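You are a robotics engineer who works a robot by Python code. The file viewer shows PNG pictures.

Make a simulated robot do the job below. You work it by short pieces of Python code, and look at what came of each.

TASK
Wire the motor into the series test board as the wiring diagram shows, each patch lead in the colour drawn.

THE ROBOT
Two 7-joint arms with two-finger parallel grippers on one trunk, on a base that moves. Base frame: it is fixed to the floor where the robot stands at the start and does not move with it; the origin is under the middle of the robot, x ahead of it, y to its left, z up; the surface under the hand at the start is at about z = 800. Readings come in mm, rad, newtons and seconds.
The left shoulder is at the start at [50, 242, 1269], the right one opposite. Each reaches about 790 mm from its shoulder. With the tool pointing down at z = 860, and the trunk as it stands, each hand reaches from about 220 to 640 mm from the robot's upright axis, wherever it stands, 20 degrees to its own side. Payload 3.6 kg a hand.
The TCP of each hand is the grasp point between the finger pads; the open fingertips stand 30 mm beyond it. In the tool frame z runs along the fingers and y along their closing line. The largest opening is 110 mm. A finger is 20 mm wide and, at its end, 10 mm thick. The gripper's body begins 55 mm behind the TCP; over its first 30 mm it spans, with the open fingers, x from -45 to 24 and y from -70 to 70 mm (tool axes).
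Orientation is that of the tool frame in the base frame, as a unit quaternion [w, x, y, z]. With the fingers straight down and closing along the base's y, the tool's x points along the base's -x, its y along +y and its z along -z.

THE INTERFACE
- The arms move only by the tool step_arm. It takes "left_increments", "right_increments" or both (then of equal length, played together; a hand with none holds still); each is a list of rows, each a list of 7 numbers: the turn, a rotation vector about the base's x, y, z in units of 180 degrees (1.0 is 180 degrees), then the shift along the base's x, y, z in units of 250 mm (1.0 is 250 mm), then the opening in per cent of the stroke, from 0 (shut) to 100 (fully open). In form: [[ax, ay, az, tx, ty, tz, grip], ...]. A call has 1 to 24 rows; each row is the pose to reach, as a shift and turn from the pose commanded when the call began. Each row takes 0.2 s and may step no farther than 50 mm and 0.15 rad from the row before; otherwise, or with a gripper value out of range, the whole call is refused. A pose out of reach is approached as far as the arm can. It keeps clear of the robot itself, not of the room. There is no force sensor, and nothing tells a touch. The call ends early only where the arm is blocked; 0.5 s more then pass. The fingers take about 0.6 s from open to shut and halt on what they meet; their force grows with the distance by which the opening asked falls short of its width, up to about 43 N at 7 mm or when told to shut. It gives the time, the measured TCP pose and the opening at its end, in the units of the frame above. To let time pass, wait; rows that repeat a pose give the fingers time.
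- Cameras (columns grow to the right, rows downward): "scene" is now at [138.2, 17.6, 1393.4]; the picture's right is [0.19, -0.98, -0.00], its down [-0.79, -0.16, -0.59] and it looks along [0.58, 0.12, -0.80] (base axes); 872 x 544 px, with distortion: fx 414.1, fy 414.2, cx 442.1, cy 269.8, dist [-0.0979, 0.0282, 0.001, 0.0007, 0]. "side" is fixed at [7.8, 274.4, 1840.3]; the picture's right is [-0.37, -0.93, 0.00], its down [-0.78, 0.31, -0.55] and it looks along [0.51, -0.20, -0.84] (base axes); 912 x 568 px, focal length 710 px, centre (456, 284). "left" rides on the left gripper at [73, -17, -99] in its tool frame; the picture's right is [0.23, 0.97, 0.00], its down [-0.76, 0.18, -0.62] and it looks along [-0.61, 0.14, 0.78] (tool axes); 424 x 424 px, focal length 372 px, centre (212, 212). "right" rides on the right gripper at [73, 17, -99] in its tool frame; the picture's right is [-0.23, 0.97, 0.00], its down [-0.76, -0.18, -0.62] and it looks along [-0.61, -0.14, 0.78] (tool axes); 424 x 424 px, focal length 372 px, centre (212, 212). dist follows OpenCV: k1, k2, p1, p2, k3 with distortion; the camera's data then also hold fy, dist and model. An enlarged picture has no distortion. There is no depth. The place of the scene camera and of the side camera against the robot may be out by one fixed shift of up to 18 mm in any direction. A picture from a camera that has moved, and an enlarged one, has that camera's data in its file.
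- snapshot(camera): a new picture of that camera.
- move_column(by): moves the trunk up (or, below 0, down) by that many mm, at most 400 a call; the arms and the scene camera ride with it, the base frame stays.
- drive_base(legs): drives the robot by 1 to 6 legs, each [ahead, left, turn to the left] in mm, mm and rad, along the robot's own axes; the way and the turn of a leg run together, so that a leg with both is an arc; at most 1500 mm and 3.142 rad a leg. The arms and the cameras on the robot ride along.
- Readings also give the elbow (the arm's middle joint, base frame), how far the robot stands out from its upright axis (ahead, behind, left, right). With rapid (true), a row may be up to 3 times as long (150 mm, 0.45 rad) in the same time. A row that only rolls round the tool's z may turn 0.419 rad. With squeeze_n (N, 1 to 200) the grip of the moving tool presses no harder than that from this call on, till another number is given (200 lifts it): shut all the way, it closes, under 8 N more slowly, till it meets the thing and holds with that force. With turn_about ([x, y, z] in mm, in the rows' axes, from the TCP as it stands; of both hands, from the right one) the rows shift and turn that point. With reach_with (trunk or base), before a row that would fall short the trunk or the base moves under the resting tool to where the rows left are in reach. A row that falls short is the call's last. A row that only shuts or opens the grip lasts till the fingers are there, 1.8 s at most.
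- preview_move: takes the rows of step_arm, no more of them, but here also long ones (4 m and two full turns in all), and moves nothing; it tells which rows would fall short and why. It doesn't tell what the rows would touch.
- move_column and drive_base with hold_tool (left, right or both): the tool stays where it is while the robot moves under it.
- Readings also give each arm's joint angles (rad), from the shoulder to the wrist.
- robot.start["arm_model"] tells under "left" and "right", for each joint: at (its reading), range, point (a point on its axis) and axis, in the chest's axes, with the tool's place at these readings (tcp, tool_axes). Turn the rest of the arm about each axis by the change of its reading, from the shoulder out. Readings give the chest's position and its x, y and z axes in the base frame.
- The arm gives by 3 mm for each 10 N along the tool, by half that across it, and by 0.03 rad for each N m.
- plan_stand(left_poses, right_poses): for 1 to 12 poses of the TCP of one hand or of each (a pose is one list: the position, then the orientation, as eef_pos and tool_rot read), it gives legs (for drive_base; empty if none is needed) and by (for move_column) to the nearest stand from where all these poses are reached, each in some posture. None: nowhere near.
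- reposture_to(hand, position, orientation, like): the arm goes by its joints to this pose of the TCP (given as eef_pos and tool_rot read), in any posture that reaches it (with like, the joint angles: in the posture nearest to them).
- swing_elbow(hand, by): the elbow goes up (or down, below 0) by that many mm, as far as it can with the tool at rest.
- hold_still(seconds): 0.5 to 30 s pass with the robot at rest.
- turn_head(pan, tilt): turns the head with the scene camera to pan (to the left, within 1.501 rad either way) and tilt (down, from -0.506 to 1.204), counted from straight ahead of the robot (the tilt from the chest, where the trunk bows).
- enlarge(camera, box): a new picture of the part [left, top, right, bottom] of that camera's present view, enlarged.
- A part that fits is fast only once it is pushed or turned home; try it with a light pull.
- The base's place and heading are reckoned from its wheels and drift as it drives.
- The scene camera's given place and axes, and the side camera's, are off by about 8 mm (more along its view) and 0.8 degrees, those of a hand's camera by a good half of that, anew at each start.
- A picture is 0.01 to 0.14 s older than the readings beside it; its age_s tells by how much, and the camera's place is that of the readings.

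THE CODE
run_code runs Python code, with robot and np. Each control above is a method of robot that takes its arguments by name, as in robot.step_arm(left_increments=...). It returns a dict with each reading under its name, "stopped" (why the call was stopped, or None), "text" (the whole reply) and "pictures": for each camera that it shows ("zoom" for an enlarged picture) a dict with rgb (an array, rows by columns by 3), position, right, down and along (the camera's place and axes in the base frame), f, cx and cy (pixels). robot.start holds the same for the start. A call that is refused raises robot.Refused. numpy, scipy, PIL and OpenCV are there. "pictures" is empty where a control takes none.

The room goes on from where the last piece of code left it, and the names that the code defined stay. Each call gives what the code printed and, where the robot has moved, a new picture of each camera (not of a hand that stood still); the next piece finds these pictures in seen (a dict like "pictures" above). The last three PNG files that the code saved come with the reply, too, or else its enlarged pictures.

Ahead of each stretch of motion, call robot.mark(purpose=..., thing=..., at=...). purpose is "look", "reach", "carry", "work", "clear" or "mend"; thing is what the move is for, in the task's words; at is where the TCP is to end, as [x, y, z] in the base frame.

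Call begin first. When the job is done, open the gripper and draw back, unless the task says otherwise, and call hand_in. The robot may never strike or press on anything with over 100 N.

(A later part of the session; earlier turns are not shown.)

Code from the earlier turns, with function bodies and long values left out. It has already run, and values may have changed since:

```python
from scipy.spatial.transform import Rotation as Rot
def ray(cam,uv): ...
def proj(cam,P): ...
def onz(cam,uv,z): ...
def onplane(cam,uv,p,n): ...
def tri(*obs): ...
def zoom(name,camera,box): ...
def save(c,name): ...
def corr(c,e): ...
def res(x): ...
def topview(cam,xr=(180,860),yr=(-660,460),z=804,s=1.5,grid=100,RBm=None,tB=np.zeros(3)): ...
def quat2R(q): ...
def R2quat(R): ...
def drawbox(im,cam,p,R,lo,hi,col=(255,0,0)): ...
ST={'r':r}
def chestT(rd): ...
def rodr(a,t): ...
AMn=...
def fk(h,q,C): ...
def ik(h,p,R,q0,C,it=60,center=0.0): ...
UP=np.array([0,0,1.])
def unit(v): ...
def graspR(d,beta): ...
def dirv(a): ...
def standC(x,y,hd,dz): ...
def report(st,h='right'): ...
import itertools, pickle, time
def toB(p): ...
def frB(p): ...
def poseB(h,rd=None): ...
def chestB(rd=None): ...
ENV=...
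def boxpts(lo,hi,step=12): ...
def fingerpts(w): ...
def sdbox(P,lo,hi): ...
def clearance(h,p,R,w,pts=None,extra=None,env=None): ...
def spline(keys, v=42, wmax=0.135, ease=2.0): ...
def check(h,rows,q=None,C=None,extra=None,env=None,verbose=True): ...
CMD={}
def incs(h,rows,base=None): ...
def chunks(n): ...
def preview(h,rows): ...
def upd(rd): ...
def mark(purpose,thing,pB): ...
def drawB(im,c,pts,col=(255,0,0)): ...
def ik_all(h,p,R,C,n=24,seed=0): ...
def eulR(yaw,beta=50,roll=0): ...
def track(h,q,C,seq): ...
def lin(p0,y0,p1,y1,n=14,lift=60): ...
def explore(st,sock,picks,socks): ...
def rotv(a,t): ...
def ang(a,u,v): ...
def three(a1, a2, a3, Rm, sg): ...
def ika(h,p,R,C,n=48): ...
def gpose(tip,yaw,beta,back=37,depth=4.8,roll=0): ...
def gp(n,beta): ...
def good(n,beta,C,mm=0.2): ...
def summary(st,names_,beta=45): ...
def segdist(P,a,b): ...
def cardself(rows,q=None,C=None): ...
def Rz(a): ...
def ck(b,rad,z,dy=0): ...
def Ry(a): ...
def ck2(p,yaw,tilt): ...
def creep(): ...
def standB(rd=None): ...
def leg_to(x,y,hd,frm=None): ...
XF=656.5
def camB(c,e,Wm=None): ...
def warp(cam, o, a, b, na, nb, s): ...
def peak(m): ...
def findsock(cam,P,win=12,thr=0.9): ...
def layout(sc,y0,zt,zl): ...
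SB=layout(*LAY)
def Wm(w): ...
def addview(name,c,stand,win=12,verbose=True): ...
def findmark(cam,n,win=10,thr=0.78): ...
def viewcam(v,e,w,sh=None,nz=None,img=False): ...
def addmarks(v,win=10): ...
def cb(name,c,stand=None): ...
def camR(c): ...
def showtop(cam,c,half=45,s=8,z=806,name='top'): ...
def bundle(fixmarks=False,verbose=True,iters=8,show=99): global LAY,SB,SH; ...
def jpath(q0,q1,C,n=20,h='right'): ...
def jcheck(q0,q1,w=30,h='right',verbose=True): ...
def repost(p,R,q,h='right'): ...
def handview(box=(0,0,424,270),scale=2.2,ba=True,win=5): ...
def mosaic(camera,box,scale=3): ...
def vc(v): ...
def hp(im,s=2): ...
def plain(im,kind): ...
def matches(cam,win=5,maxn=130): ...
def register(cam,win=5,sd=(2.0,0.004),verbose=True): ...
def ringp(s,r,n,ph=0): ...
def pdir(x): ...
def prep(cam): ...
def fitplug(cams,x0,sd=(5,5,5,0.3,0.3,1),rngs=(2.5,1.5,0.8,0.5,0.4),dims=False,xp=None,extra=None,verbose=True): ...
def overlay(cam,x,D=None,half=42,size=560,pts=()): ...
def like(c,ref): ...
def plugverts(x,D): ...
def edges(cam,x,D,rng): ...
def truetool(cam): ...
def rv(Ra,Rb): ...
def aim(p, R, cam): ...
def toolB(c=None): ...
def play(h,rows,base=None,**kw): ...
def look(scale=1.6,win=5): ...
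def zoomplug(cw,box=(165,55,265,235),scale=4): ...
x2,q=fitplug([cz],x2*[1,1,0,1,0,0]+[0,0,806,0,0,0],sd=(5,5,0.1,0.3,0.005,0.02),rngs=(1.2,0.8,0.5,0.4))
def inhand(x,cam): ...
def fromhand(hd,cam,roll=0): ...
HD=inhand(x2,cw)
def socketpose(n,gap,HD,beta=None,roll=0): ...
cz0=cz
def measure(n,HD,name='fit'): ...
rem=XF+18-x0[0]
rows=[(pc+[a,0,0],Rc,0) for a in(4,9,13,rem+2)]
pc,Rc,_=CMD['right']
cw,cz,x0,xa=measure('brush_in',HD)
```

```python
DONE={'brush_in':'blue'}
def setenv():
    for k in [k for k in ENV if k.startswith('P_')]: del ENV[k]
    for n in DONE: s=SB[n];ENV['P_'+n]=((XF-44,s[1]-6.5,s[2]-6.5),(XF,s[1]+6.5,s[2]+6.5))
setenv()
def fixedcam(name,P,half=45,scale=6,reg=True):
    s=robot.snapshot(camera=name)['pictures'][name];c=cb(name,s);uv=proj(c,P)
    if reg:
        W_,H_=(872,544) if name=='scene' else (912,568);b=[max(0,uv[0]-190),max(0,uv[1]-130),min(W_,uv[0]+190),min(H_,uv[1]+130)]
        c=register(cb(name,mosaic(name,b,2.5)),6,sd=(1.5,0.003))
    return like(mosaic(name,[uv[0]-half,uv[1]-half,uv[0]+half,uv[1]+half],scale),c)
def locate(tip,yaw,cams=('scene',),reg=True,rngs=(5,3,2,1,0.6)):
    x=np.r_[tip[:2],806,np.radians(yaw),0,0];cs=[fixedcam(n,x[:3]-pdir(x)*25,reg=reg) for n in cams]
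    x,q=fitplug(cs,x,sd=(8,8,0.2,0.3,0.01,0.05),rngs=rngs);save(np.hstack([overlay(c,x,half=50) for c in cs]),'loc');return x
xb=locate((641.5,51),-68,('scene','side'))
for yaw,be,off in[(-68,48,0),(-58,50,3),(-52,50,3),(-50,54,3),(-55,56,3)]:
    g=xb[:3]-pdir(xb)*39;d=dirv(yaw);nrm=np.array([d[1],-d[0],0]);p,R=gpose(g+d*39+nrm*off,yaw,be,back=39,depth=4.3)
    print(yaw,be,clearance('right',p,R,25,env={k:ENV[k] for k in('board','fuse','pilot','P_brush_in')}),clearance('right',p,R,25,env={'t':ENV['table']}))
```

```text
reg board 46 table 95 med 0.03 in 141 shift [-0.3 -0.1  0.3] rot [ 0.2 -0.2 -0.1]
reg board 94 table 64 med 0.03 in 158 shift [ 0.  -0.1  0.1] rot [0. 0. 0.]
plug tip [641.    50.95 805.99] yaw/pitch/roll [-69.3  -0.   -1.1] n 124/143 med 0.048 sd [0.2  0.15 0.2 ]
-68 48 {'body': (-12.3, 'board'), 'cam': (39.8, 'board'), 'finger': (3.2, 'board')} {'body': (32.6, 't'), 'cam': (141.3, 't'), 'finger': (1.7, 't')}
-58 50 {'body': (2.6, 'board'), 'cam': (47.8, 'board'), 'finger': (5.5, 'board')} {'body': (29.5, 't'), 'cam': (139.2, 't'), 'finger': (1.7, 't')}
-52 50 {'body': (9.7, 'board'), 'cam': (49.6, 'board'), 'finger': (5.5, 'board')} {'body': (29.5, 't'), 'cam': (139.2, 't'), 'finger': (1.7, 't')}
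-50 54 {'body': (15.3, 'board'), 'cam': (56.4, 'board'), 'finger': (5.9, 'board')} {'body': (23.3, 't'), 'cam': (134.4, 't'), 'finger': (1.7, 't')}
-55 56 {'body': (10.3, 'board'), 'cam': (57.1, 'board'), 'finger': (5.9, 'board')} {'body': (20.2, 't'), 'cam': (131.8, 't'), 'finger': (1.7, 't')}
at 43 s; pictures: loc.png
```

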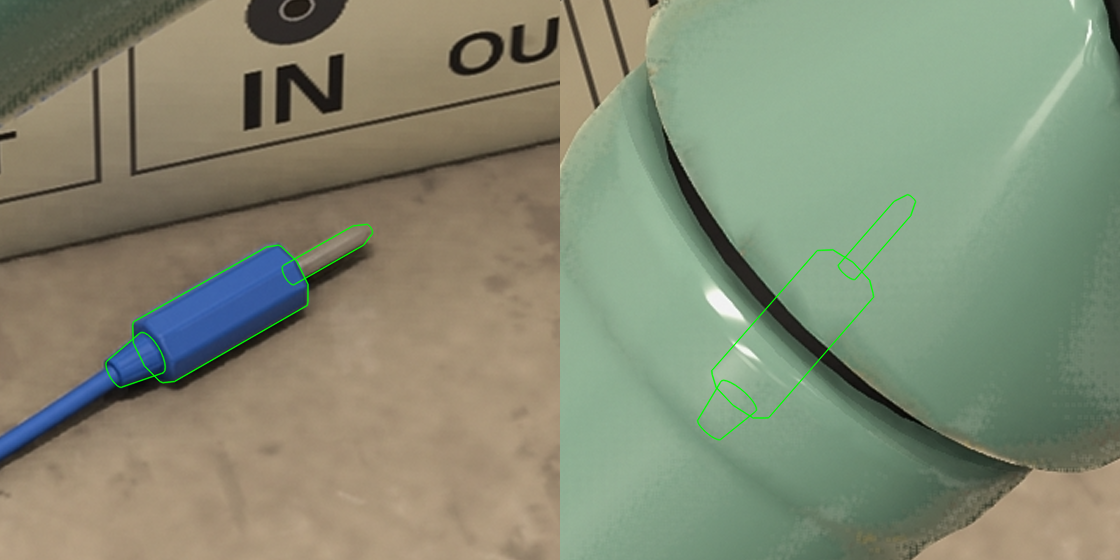

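```python
OPEN=24
def graspat(x,beta,dyaw=0,off=0,depth=4.5,back=39):
    yaw=np.degrees(x[3])+dyaw;g=np.r_[x[:2],806]-dirv(np.degrees(x[3]))*back;d=dirv(yaw)
    return gpose(g+d*back+np.array([d[1],-d[0],0])*off,yaw,beta,back=back,depth=depth)
def release_keys():
    pc,Rc,_=CMD['right'];pc=pc+[1,0,0]
    return [(pc,Rc,OPEN-2)],[(pc,Rc,OPEN-2),(pc+[-22,0,30],Rc,OPEN,0.7)]
BETA=52;pg,Rg=graspat(xb,BETA,15.5,3)
r0,keys=release_keys();pa=pg+[-12,6,34]
keys+=[(np.array([575,175,905]),eulR(-25,50),25),(pa,Rg,25.5,0.8)]
rows=r0+spline(keys);check('right',rows[3:]);print(preview('right',rows))
mark('reach','second plug of the blue patch lead',pg)
play('right',rows)
cw=look();cz=zoomplug(cw,(120,40,290,260));x1,q=fitplug([cz],xb,sd=(5,5,0.1,0.3,0.005,0.02),rngs=(2,1.2,0.8,0.5));save(overlay(cz,x1),'fit')
print(truetool(cw)[0]-CMD['right'][0])
```

```text
10 rows; ik err 0.1 q end [ 1.4   0.4  -2.07  1.31  1.44 -1.96 -0.03] margin [1.43 0.74 0.45 0.81 1.42 0.87 2.37] elbow [ 429.   12. 1154.] 
   {'body': (20.9, 'board', 9), 'cam': (53.4, 'meter', 0), 'finger': (16.4, 'board', 9), 'upper': (163.8, 'lamp', 0), 'fore': (59.0, 'thandle', 0)}
every row is in reach
t 46.0 right at [602.5 105.4 861.2] track [-0.7  0.5 -0.7] [-3. -0.  6.] w 27.6 q [1.39, 0.41, -2.05, 1.3, 1.42, -1.96, -0.04] elbow [ 428.   10. 1148.]
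reg board 30 table 19 med 0.02 in 49 shift [-0.8  0.3  0.4] rot [ 1.5 -2.5 -3.3]
plug tip [641.23  51.07 806.  ] yaw/pitch/roll [-69.2  -0.   -1.1] n 129/132 med 0.025 sd [0.08 0.07 0.1 ]
[-1.242  0.866 -0.2  ]
at 46 s; pictures: scene, right, side, fit.png
```

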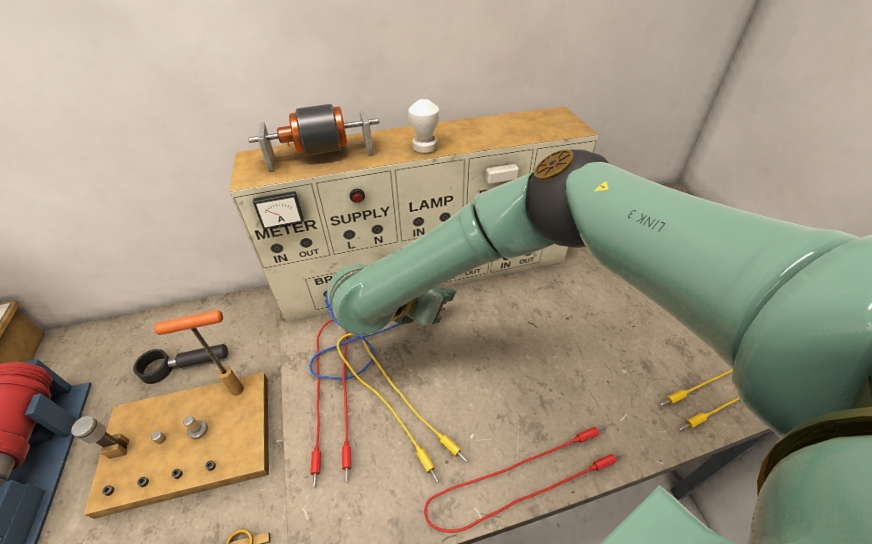

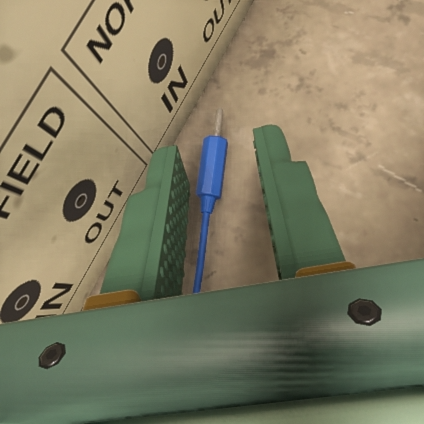

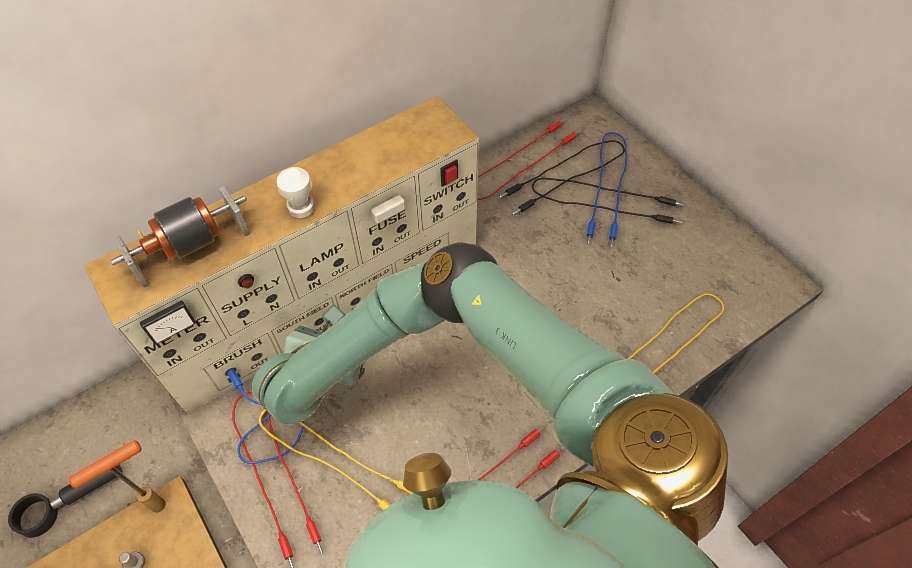

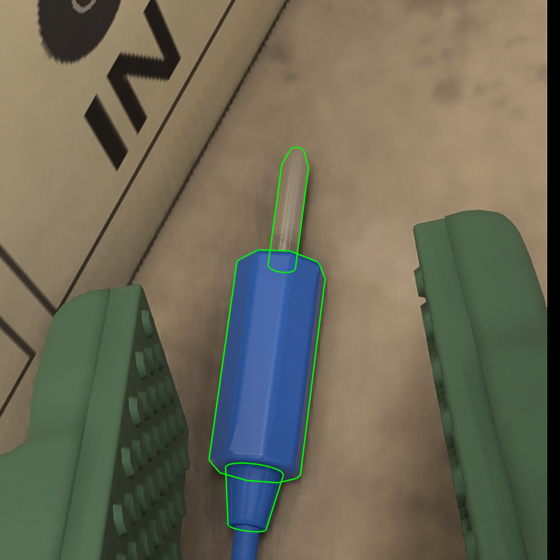

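```python
def grab(x1,cw,beta,dyaw=0,off=0,depth=4.6,via=(0,0,12),op=None):
    global BETA;BETA=beta
    pg,Rg=graspat(x1,beta,dyaw,off,depth);pc,Rc=aim(pg,Rg,cw);op=op or CMD['right'][2]
    rows=spline([CMD['right'],(pc+np.array(via),Rc,op),(pc,Rc,op,0.45)],v=30)+[(pc,Rc,op),(pc,Rc,0),(pc,Rc,0)]
    if not play('right',rows): return None
    cw=look();pt,Rt=truetool(cw);print('off',(pt-pg).round(1),'lowest %.1f'%(fingerpts(11)@Rt.T+pt)[:,2].min())
    cz=zoomplug(cw);yaw=np.degrees(x1[3])+dyaw;g=np.r_[x1[:2],806]-dirv(np.degrees(x1[3]))*39;n_=Rt[:,1];tip=g+dirv(yaw)*39;tip=tip-n_*((tip-pt)@n_-0.15)
    x2,q=fitplug([cz],np.r_[tip[:2],806,np.radians(yaw),0,0],sd=(3,3,0.1,0.1,0.005,0.02),rngs=(2.5,1.5,0.8,0.5,0.4));fitplug([cz],x2,rngs=(0.8,0.5,0.4))
    HD=inhand(x2,cw);print(HD);save(overlay(cz,x2),'fit');ST['cz']=cz;return HD
HD=grab(x1,cw,52,15.5,3,via=(-2,1,12))
```

```text
t 48.0 right at [617.   99.2 827.6] track [ 0.5  1.1 -0.4] [-7. -4.  4.] w 10.8 q [1.31, 0.36, -2.05, 1.12, 1.32, -1.83, -0.15] elbow [ 418.   23. 1125.]
reg board 16 table 5 med 0.02 in 21 shift [-1.6 -0.3 -0. ] rot [ 2.6 -1.3 -1.8]
off [ 0.3  0.3 -0.2] lowest 801.2
plug tip [649.42  53.72 806.01] yaw/pitch/roll [-53.3   0.   -0.4] n 78/90 med 0.101 sd [0.1 0.1 0.1]
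plug tip [648.44  54.59 809.57] yaw/pitch/roll [-53.3   2.8   1.8] n 106/110 med 0.062 sd [0.15 0.19 0.45]
(array([17.726, -0.373, 57.986]), array([ 0.613, -0.007,  0.79 ]))
at 48 s; pictures: scene, right, side, fit.png
```

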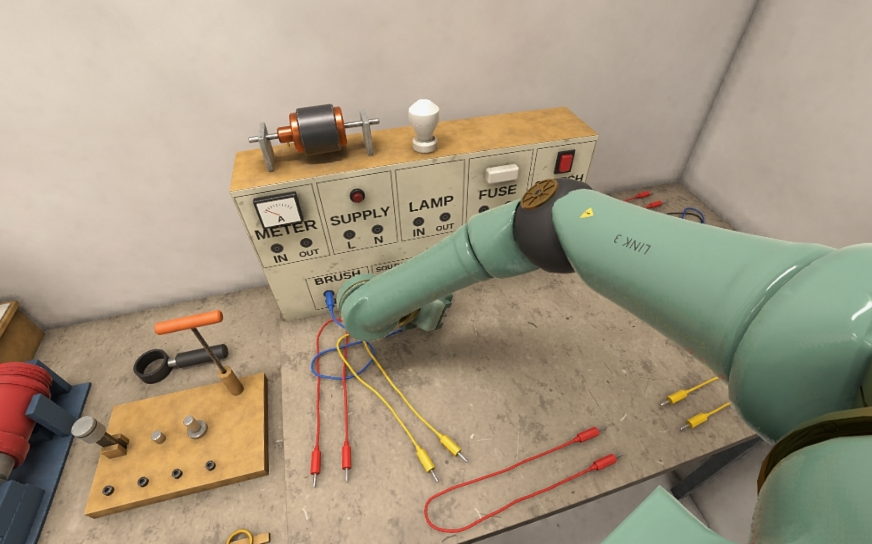

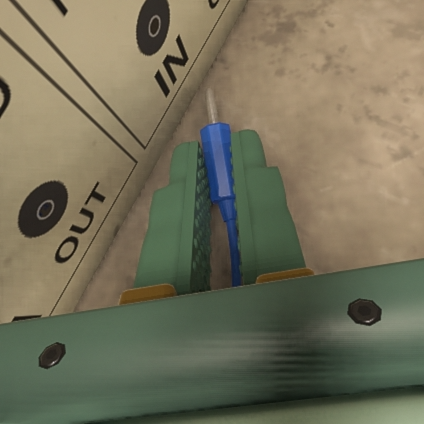

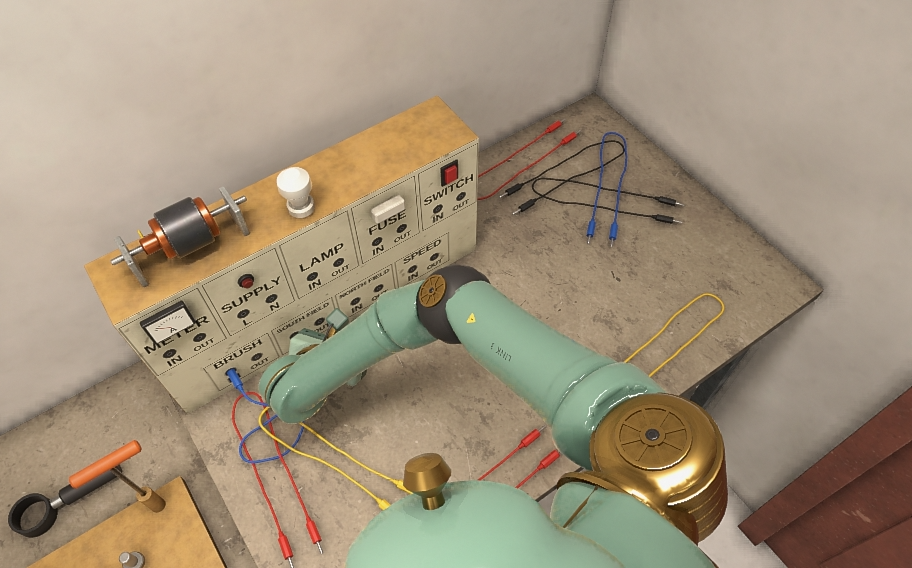

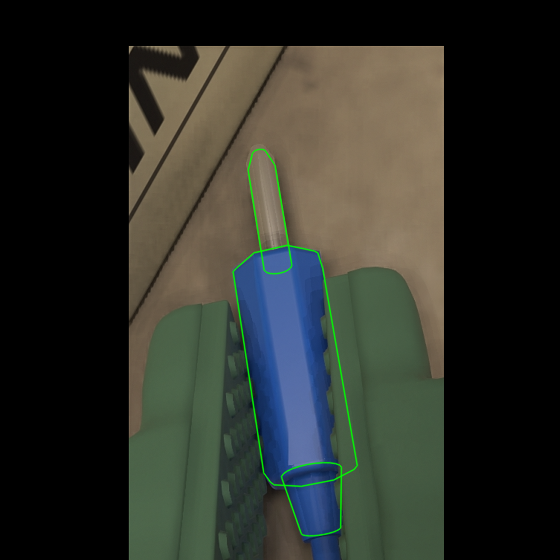

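```python
def midplane(cam,sy=0.12,sd=0.004):
    pt,Rt=truetool(cam)
    return lambda x:np.array([((x[:3]-pdir(x)*39-pt)@Rt[:,1]-0.1)/sy,(pdir(x)@Rt[:,1]-0.002)/sd])
print('first plug');fitplug([cz0],x2,rngs=(0.8,0.5,0.4),extra=midplane(cz0))
cz=ST['cz'];x3,q=fitplug([cz],fromhand(HD,cz),rngs=(0.8,0.5,0.4,0.3),extra=midplane(cz));HD=inhand(x3,cz);print(HD);save(overlay(cz,x3,half=36,size=800),'fit0')
ps,Rs=socketpose('north_out',8,HD);pc,Rc,_=CMD['right']
keys=[(pc,Rc,0),(pc+[-12,4,26],Rc,0,0.8),(ps+[-22,22,4],eulR(-14,BETA),0),(ps,Rs,0,0.7)]
rows=spline(keys);check('right',[(p,R,11) for p,R,g in rows]);print(preview('right',rows))
print(min(XF-(p+R@HD[0])[0] for p,R,g in rows))
mark('carry','blue patch lead to NORTH FIELD OUT',ps+[26,0,0]);play('right',rows)
cw,cz,x0,xa=measure('north_out',HD)
cs=fixedcam('scene',x0[:3]-[15,0,0],reg=True);cd=fixedcam('side',x0[:3]-[15,0,0],reg=False)
save(np.hstack([overlay(c,x0,size=700,pts=[SB['north_out']]) for c in(cs,cd)]),'two')
```

```text
first plug
plug tip [602.67  36.1  805.95] yaw/pitch/roll [-69.   -0.8   2.2] n 84/91 med 0.037 sd [0.11 0.15 0.43]
plug tip [648.45  54.41 810.07] yaw/pitch/roll [-53.6   4.7   1.4] n 87/92 med 0.037 sd [0.15 0.14 0.71]
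(array([20.245,  0.002, 54.607]), array([ 0.676, -0.001,  0.737]))
12 rows; ik err 0.0 q end [ 1.53  1.03 -2.27  1.84  0.39 -1.08 -0.8 ] margin [1.44 0.77 0.3  0.6  1.46 0.9  2.2 ] elbow [ 373. -172. 1204.] 
   {'body': (10.8, 'board', 0), 'cam': (46.4, 'fuse', 11), 'finger': (9.4, 'table', 0), 'upper': (166.5, 'fuse', 0), 'fore': (76.4, 'board', 0)}
every row is in reach
8.0
t 50.8 right at [592.8  16.2 871.3] track [-1.7 -0.2 -0.6] [-6. -6.  5.] w 10.8 q [1.45, 1.07, -2.16, 1.85, 0.39, -1.09, -0.86] elbow [ 368. -177. 1192.]
reg board 44 table 11 med 0.04 in 55 shift [-0.9 -0.1  0.7] rot [ 4.1  0.8 -1.9]
plug tip [645.84  16.63 849.6 ] yaw/pitch/roll [ 0.3 -1.5  3. ] n 95/113 med 0.057 sd [0.21 0.11 0.44]
expected [645.92  16.65 850.35] [0.2 0.3] socket [656.5   16.35 849.85]
true-cmd [-2.7   0.18  0.21] [-2. -5.  3.]
reg board 116 table 77 med 0.04 in 192 shift [-0.2 -0.   0.1] rot [ 0.2 -0.2  0.1]
at 51 s; pictures: scene, right, side, fit0.png, fit.png, two.png
```

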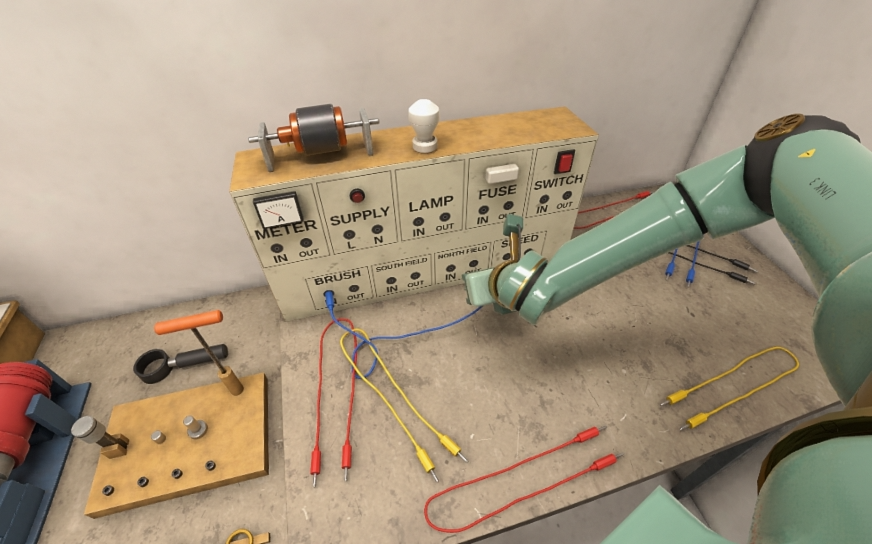

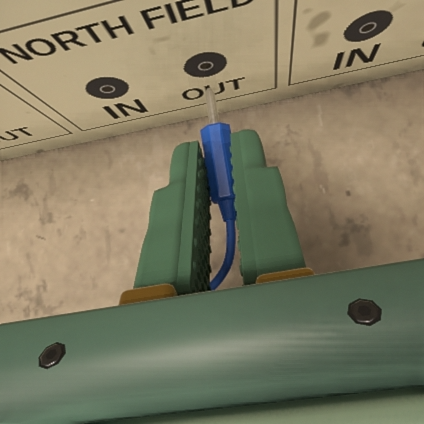

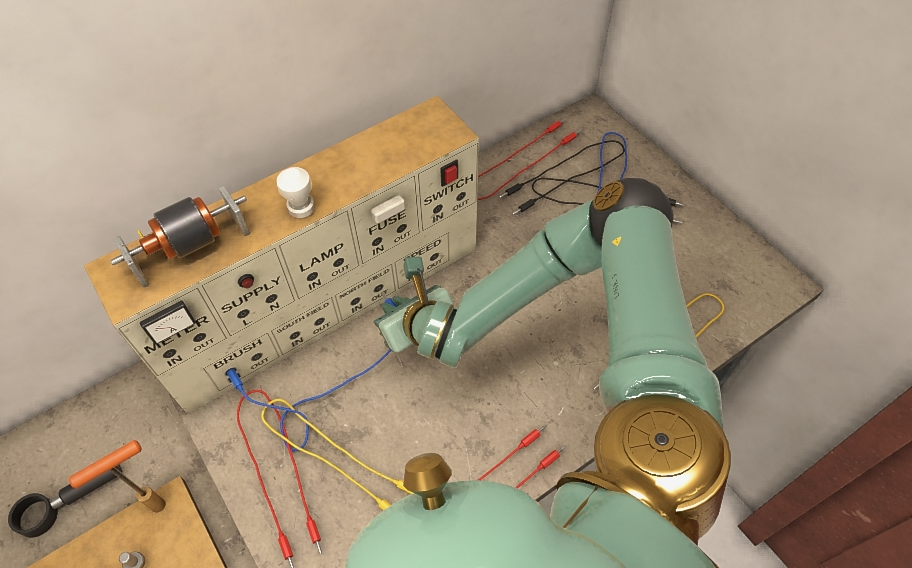

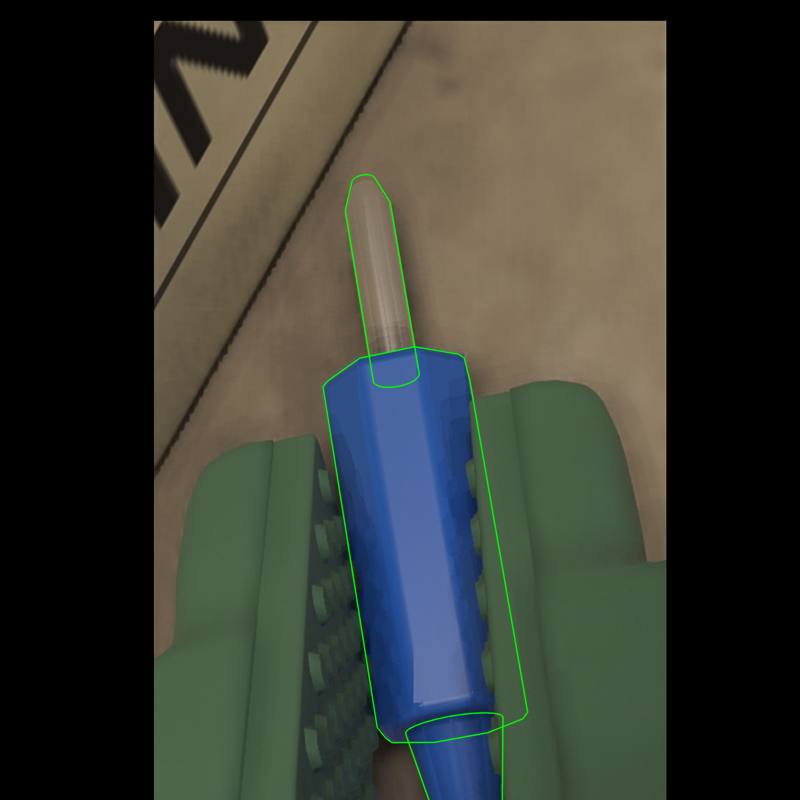

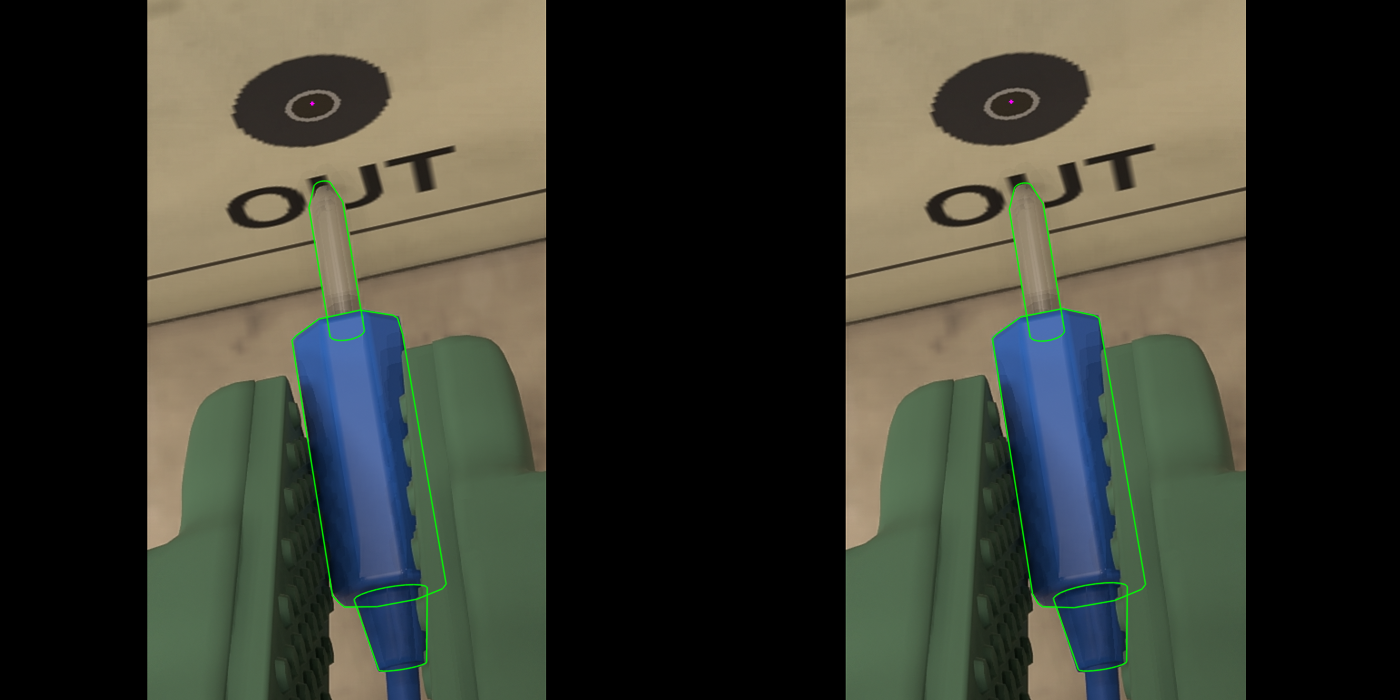

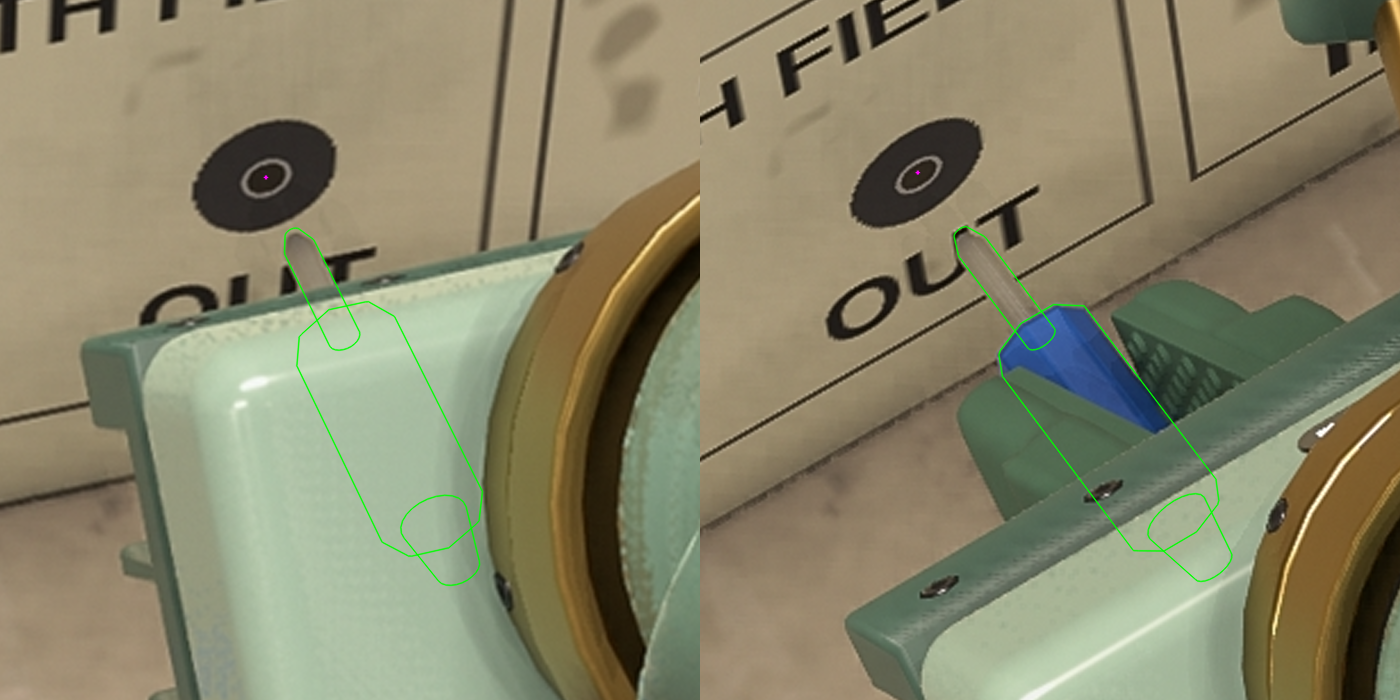

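```python
def insert(n,colour,x0,HD,dz=0):
    pc,Rc,_=CMD['right'];d=SB[n]-x0[:3]+[0,0,dz];lat=np.array([0,d[1],d[2]]);gap=d[0];P=lambda a:(pc+lat+[a,0,0],Rc,0)
    mark('work','%s plug into %s'%(colour,n.upper().replace('_',' ')),P(gap+18)[0])
    if not play('right',[P(min(3,gap/3)),P(gap-2),P(gap+2.5),P(gap+6)]): return False
    cw=look(1.3);x=fromhand(HD,cw);cz=zoomplug(cw,(160,30,270,235));xs,q=fitplug([cz],x,sd=(3,3,0.3,0.02,0.02,0.2),rngs=(2,1,0.5),verbose=False)
    print('entered: depth %.1f (by plug %.1f) side %.1f up %.1f'%(x[0]-XF,xs[0]-XF,x[1]-SB[n][1],x[2]-SB[n][2]))
    if x[0]-XF<3.2 or xs[0]-XF<3: save(overlay(cz,x,pts=[SB[n]],size=800),'ins');print('NOT IN');return False
    if not play('right',[P(gap+12),P(gap+18),P(gap+22.5),P(gap+24.6),P(gap+24.6),P(gap+20),P(gap+17.2)]): return False
    cw=look(1.3);x=fromhand(HD,cw);cz=zoomplug(cw,(160,30,270,235));xs,q=fitplug([cz],np.r_[x[0],SB[n][1:],0,0,0],sd=(3,0.2,0.2,0.02,0.02,0.2),rngs=(2,1,0.5),verbose=False)
    print('after pull: depth %.2f (by plug %.2f) side %.1f up %.1f'%(x[0]-XF,xs[0]-XF,x[1]-SB[n][1],x[2]-SB[n][2]));save(overlay(cz,xs,pts=[SB[n]],size=600),'ins')
    DONE[n]=colour;setenv();return True
insert('north_out','blue',x0,HD,dz=0.35);creep()
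```

```text
t 52.0 right at [610.2  15.9 872.7] track [-1.  -0.2  1. ] [ -5. -10.   2.] w 10.8 q [1.46, 1.04, -2.15, 1.79, 0.4, -1.05, -0.88] elbow [ 371. -173. 1194.]
reg board 46 table 10 med 0.05 in 55 shift [-2.2  0.5 -0.7] rot [ 2.3  1.7 -3.4]
entered: depth 5.5 (by plug 5.5) side 0.1 up 0.6
t 53.6 right at [621.8  16.8 871.2] track [-0.5  0.6 -0.5] [-7. -7. -1.] w 10.8 q [1.46, 1.02, -2.15, 1.75, 0.42, -1.01, -0.91] elbow [ 372. -169. 1193.]
reg board 50 table 7 med 0.05 in 56 shift [-1.  -0.2  0.7] rot [ 2.6  1.5 -2.7]
after pull: depth 18.21 (by plug 18.20) side 0.1 up 0.3
card shift px -1 1 0.92 t 53.6
at 54 s; pictures: scene, right, side, ins.png
```

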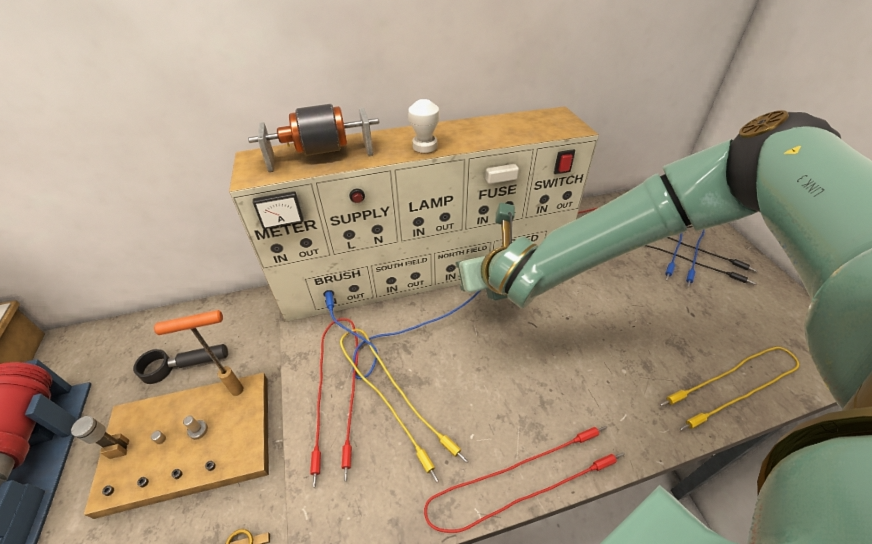

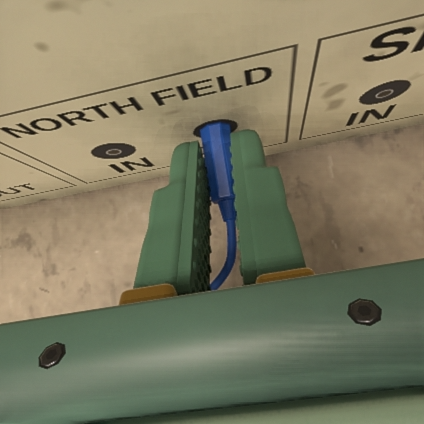

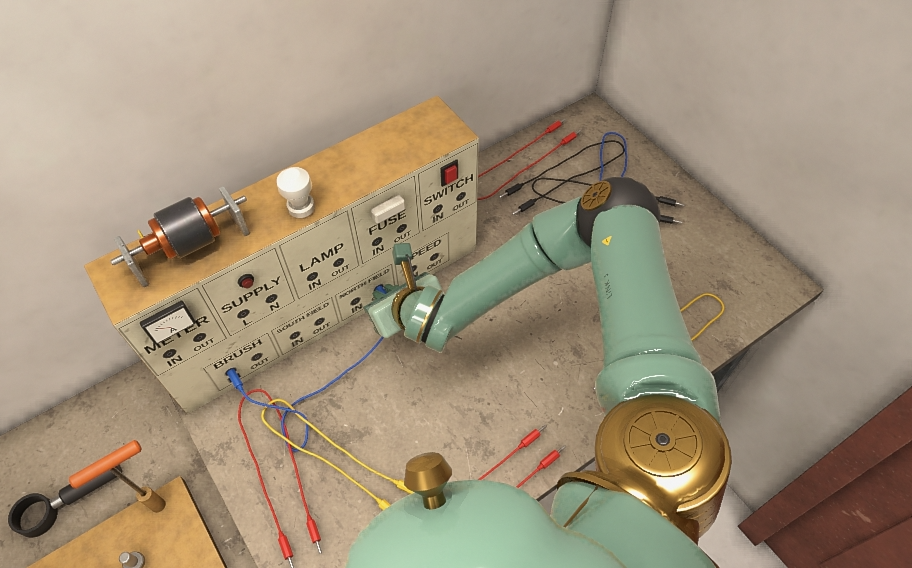

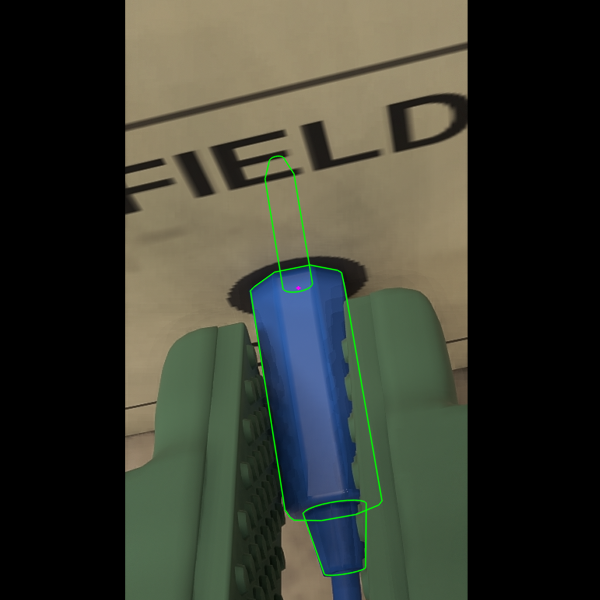

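```python
save(mosaic('scene',[290,280,430,400],6),'a')
xy1=locate((335.5,138),197);xy2=locate((324,180),195)
```

```text
reg board 0 table 115 med 0.02 in 114 shift [-0.  -0.   0.2] rot [ 0.1 -0.  -0.2]
plug tip [338.08 133.85 805.94] yaw/pitch/roll [209.2   0.5   0.7] n 80/108 med 0.068 sd [0.14 0.1  0.2 ]
reg board 0 table 119 med 0.02 in 118 shift [ 0.  -0.   0.3] rot [ 0.2  0.  -0.2]
plug tip [322.91 178.86 805.98] yaw/pitch/roll [195.7   0.2   3.2] n 121/132 med 0.029 sd [0.1  0.07 0.2 ]
at 54 s; pictures: a.png, loc.png
```

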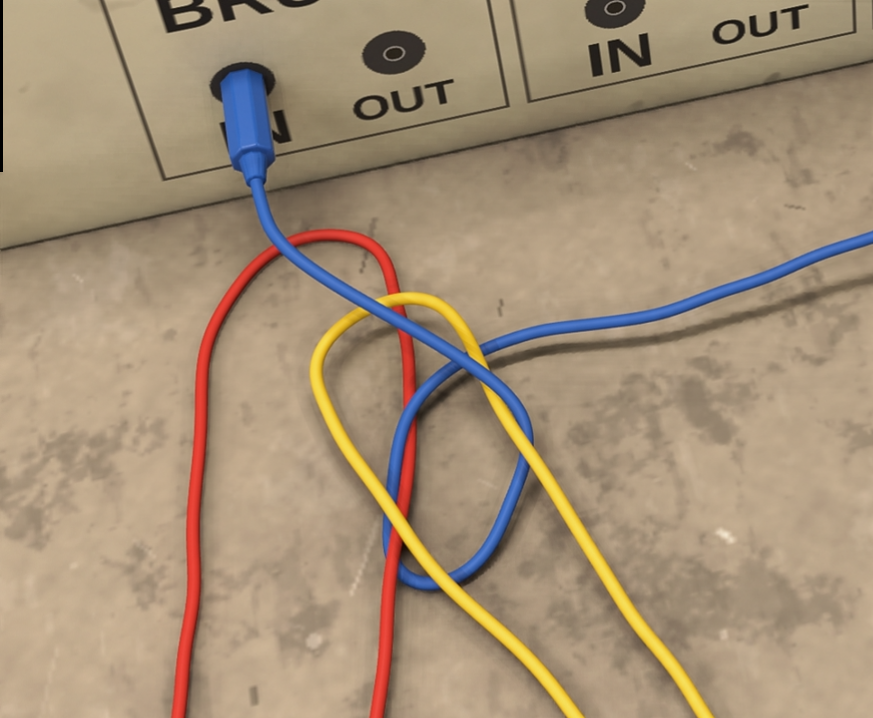

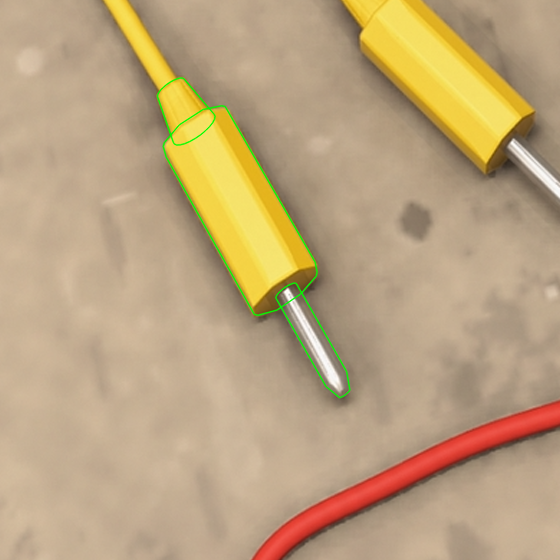

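```python
def toeul(R,near=0):
    # R = Rz(yaw) Rx(roll) graspR(beta)
    y=-R[:,1];yaw=np.degrees(np.arctan2(-y[0],y[1]));roll=np.degrees(np.arcsin(y[2]));z=(Rz(yaw)@Rot.from_euler('x',roll,degrees=True).as_matrix()).T@R[:,2]
    return np.array([near+(yaw-near+180)%360-180,np.degrees(np.arctan2(z[0],-z[2])),roll])
def simulate(rows,q,C,load=None,skip=(0,0)):
    rg=AMn['right']['rg'];m=9;em=0;cl={};Q=[q];Ci=np.linalg.inv(C)
    for i,(p,R,g) in enumerate(rows):
        q,e,pts=ik('right',p,R,q,C,it=12);em=max(em,e);Q.append(q)
        if e>15: return None
        if skip[0]<=i<len(rows)-skip[1]:
            for k,v in clearance('right',p,R,max(g*1.1,11),pts,load).items():
                if k not in cl or v[0]<cl[k][0]: cl[k]=v+(i,)
            P=np.vstack([np.linspace(p+30*R[:,2],pts[5],5),pts[5]+0*p,p+R@[80,17,-108]])@Ci[:3,:3].T+Ci[:3,3]
            s=round(float(sdbox(P,(-130,-190,-700),(140,190,330)).min()-60),1)
            if s<cl.get('self',(1e9,))[0]: cl['self']=(s,'trunk',i)
    Q=np.array(Q);mg=np.minimum(Q-rg[:,0],rg[:,1]-Q)[1:].min(0)
    return dict(q=q,mg=mg,cl=cl,err=em,dq=np.abs(np.diff(Q,axis=0)).max(),elbow=pts[3],Q=Q)
NEED=dict(body=22,cam=28,finger=14,load=12,upper=40,fore=30,self=10)
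def transit(head,tail,yaw_to,q=None,C=None,load=None,n=40,seed=0,lift=(15,60),pre=(),skip=(2,2),verbose=True,wide=1.0):
    # head, tail: fixed keys at both ends; two free keys in between
    q=np.array(ST['r']['right_joint angles'] if q is None else q);C=chestB() if C is None else C;rng=np.random.default_rng(seed)
    (p0,R0,g0),(p1,R1,g1)=head[-1][:3],tail[0][:3];e0=toeul(R0);e1=toeul(R1,yaw_to);best=None;bz=np.zeros(6);bz[2]=lift[0]
    sg=np.array([45,45,25,16,16,0])*wide
    for it in range(n):
        z=bz.copy() if it==0 else bz+rng.normal(size=6)*sg*(1.0 if it<n/2 else 0.4);z[2]=np.clip(z[2],lift[0],lift[1]+100);mids=[]
        for s in(0.25,0.5,0.75):
            b=np.sin(np.pi*s);e=e0+(e1-e0)*s+b*np.array([0,z[3],z[4]]);R=eulR(*e);c=(p0-60*R0[:,2])*(1-s)+(p1-60*R1[:,2])*s
            p=c+60*R[:,2];p[2]=p0[2]*(1-s)+p1[2]*s;mids.append((p+b*z[:3],R,g0+(g1-g0)*s))
        rows=list(pre)+spline(list(head)+mids+list(tail));r=simulate(rows,q,C,load,(skip[0]+len(pre),skip[1]))
        cost=1e4 if r is None else len(rows)+80*np.clip(0.25-r['mg'],0,1).sum()+r['err']*5+sum(max(0,NEED[k]-v[0])*1.5 for k,v in r['cl'].items())+30*max(0,r['dq']-0.35)+0.01*np.linalg.norm(z[:3])+0.03*np.abs(z[3:]).sum()
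        if best is None or cost<best[0]: best=(cost,rows,r,z);bz=z if r is not None else bz
        if it==0 and r is not None and cost<len(rows)+1.0: break
    cost,rows,r,z=best
    if verbose:
        print('cost %.0f rows %d z'%(cost,len(rows)),z.round())
        if r: print(' q',r['q'].round(2),'mg',r['mg'].round(2),'dq %.2f'%r['dq'],'elbow',r['elbow'].round(),'\n',r['cl'])
    return rows,r
def pregrasp(x,beta,dyaw=0,h=34,op=OPEN+2):
    pg,Rg=graspat(x,beta,dyaw);d=dirv(np.degrees(x[3])+dyaw);return pg,[(pg-d*14+UP*(h+32),Rg,op),(pg-d*6+UP*h,Rg,op,0.8)]
t0=time.time()
pg,tail=pregrasp(xy1,45);r0,head=release_keys()
rows,r=transit(head,tail[1:],-151,pre=r0);print(time.time()-t0,preview('right',rows))
```

```text
cost 26 rows 26 z [ 0.  0. 15.  0.  0.  0.]
 q [ 1.4   0.44 -1.99  1.38  2.59 -1.94  1.31] mg [1.44 0.84 0.41 0.56 0.28 0.55 1.69] dq 0.18 elbow [ 427.   -1. 1156.] 
 {'body': (74.1, 'table', 23), 'cam': (43.2, 'fuse', 3), 'finger': (19.4, 'P_north_out', 3), 'upper': (169.6, 'fuse', 23), 'fore': (79.7, 'pilot', 22), 'self': (134.8, 'trunk', 23)}
0.31710052490234375 every row is in reach
at 54 s; pictures: scene, side
```

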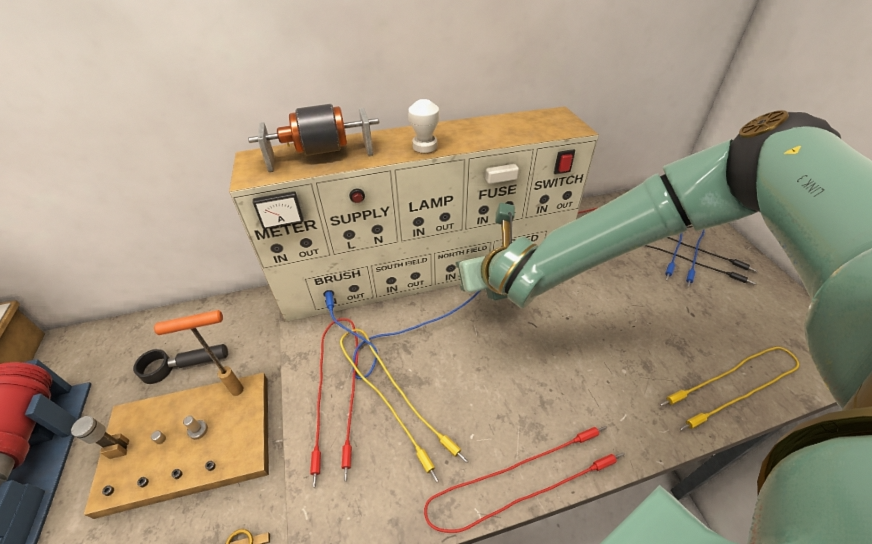

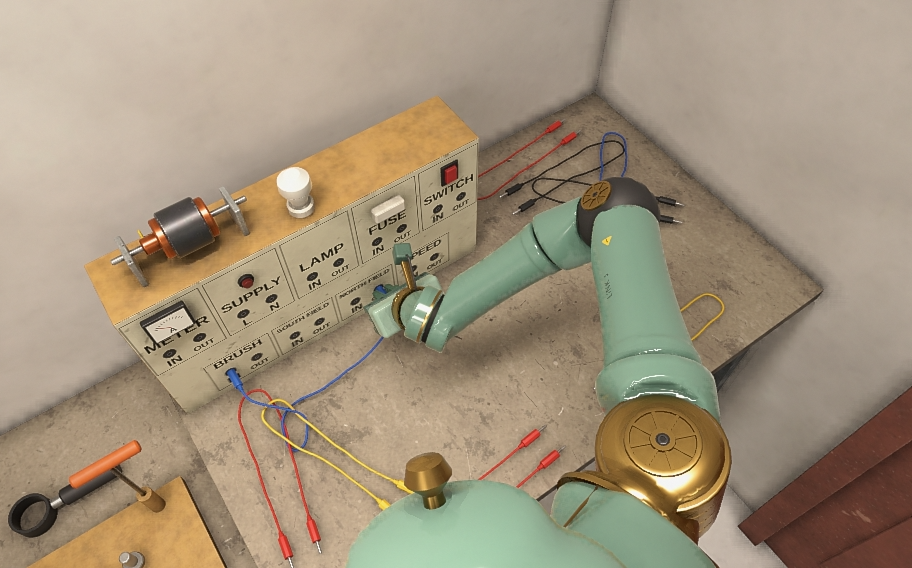

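```python
def refit(x):
    cw=look();cz=zoomplug(cw,(130,40,290,260));x1,q=fitplug([cz],x*[1,1,0,1,0,0]+[0,0,806,0,0,0],sd=(5,5,0.15,0.3,0.008,0.05),rngs=(3,2,1.2,0.8,0.5));save(overlay(cz,x1),'pre')
    print('true-cmd',(truetool(cw)[0]-CMD['right'][0]).round(1));return x1,q,cw
def grab(x1,cw,beta,dyaw=0,off=0,depth=4.6,via=(0,0,12),op=None,back=39):
    global BETA;BETA=beta
    pg,Rg=graspat(x1,beta,dyaw,off,depth,back);pc,Rc=aim(pg,Rg,cw);op=op or CMD['right'][2]
    rows=spline([CMD['right'],(pc+np.array(via),Rc,op),(pc,Rc,op,0.45)],v=30)+[(pc,Rc,op),(pc,Rc,0),(pc,Rc,0)]
    if not play('right',rows): return None
    cw=look();pt,Rt=truetool(cw);print('off',(pt-pg).round(1),'lowest %.1f'%(fingerpts(11)@Rt.T+pt)[:,2].min())
    cz=zoomplug(cw);yaw=np.degrees(x1[3])+dyaw;g=np.r_[x1[:2],806]-dirv(np.degrees(x1[3]))*39;n_=Rt[:,1];tip=g+dirv(yaw)*39;tip=tip-n_*((tip-pt)@n_-0.15)
    x2,q=fitplug([cz],np.r_[tip[:2],806,np.radians(yaw),0,0],sd=(3,3,0.1,0.1,0.005,0.02),rngs=(2.5,1.5,0.8,0.5,0.4))
    x3,q=fitplug([cz],x2,rngs=(1,0.8,0.5,0.4,0.3),extra=midplane(cz))
    flat=abs(x3[2]-806)<1.0 and abs(x3[4])<0.03
    if flat: x3,q=fitplug([cz],x2,sd=(3,3,0.3,0.1,0.008,0.05),rngs=(0.5,0.4,0.3),extra=midplane(cz))
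    HD=inhand(x3,cw);print('flat',flat,HD);save(overlay(cz,x3),'fit');ST['cz']=cz;return HD
pg,tail=pregrasp(xy1,47);r0,head=release_keys()
rows,r=transit(head,tail[1:],-151,pre=r0);pv=preview('right',rows);print(pv)
assert pv.startswith('every')
mark('reach','yellow patch lead',pg);play('right',rows)
x1,q,cw=refit(xy1)
if q>70: HD=grab(x1,cw,47)
```

```text
cost 27 rows 26 z [-75.  15.  32.   1.   2.   0.]
 q [ 1.32  0.45 -1.87  1.34  2.6  -2.08  1.39] mg [1.44 0.85 0.41 0.42 0.26 0.35 1.61] dq 0.25 elbow [ 421.   -3. 1138.] 
 {'body': (73.3, 'table', 23), 'cam': (48.3, 'fuse', 3), 'finger': (23.7, 'P_north_out', 3), 'upper': (167.2, 'fuse', 23), 'fore': (75.4, 'thandle', 21), 'self': (117.1, 'trunk', 16)}
every row is in reach
t 59.6 right at [388.  164.4 861.5] track [-2.3  1.4 -1.8] [-5.  8.  5.] w 27.8 q [1.37, 0.42, -1.97, 1.33, 2.63, -2.0, 1.33] elbow [ 424.    7. 1147.]
reg board 0 table 37 med 0.01 in 36 shift [ 1.8 -0.8  0.8] rot [-1.6 -1.8 -1.4]
plug tip [336.41 132.89 806.  ] yaw/pitch/roll [209.4  -0.2   2.1] n 112/130 med 0.044 sd [0.08 0.08 0.14]
true-cmd [-0.3  0.5 -1. ]
t 61.4 right at [381.4 159.7 830.6] track [-2.2  0.9  0.4] [-5.  4.  7.] w 10.8 q [1.3, 0.41, -1.96, 1.28, 2.54, -1.95, 1.28] elbow [ 418.    6. 1125.]
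reg board 0 table 25 med 0.02 in 25 shift [ 1.4 -0.5 -0.4] rot [-2.4 -2.3 -2.5]
off [-0.2 -0.4  1. ] lowest 802.3
plug tip [336.45 132.79 805.99] yaw/pitch/roll [209.   -0.1  -0.1] n 71/95 med 0.103 sd [0.08 0.09 0.1 ]
plug tip [336.64 132.86 805.89] yaw/pitch/roll [209.3  -1.7  -0.3] n 76/79 med 0.042 sd [0.13 0.13 0.43]
plug tip [336.52 132.73 806.06] yaw/pitch/roll [209.3  -0.3  -2.1] n 63/82 med 0.083 sd [0.1  0.11 0.24]
flat True (array([19.   ,  0.159, 55.45 ]), array([0.681, 0.003, 0.732]))
at 61 s; pictures: scene, right, side, pre.png, fit.png
```

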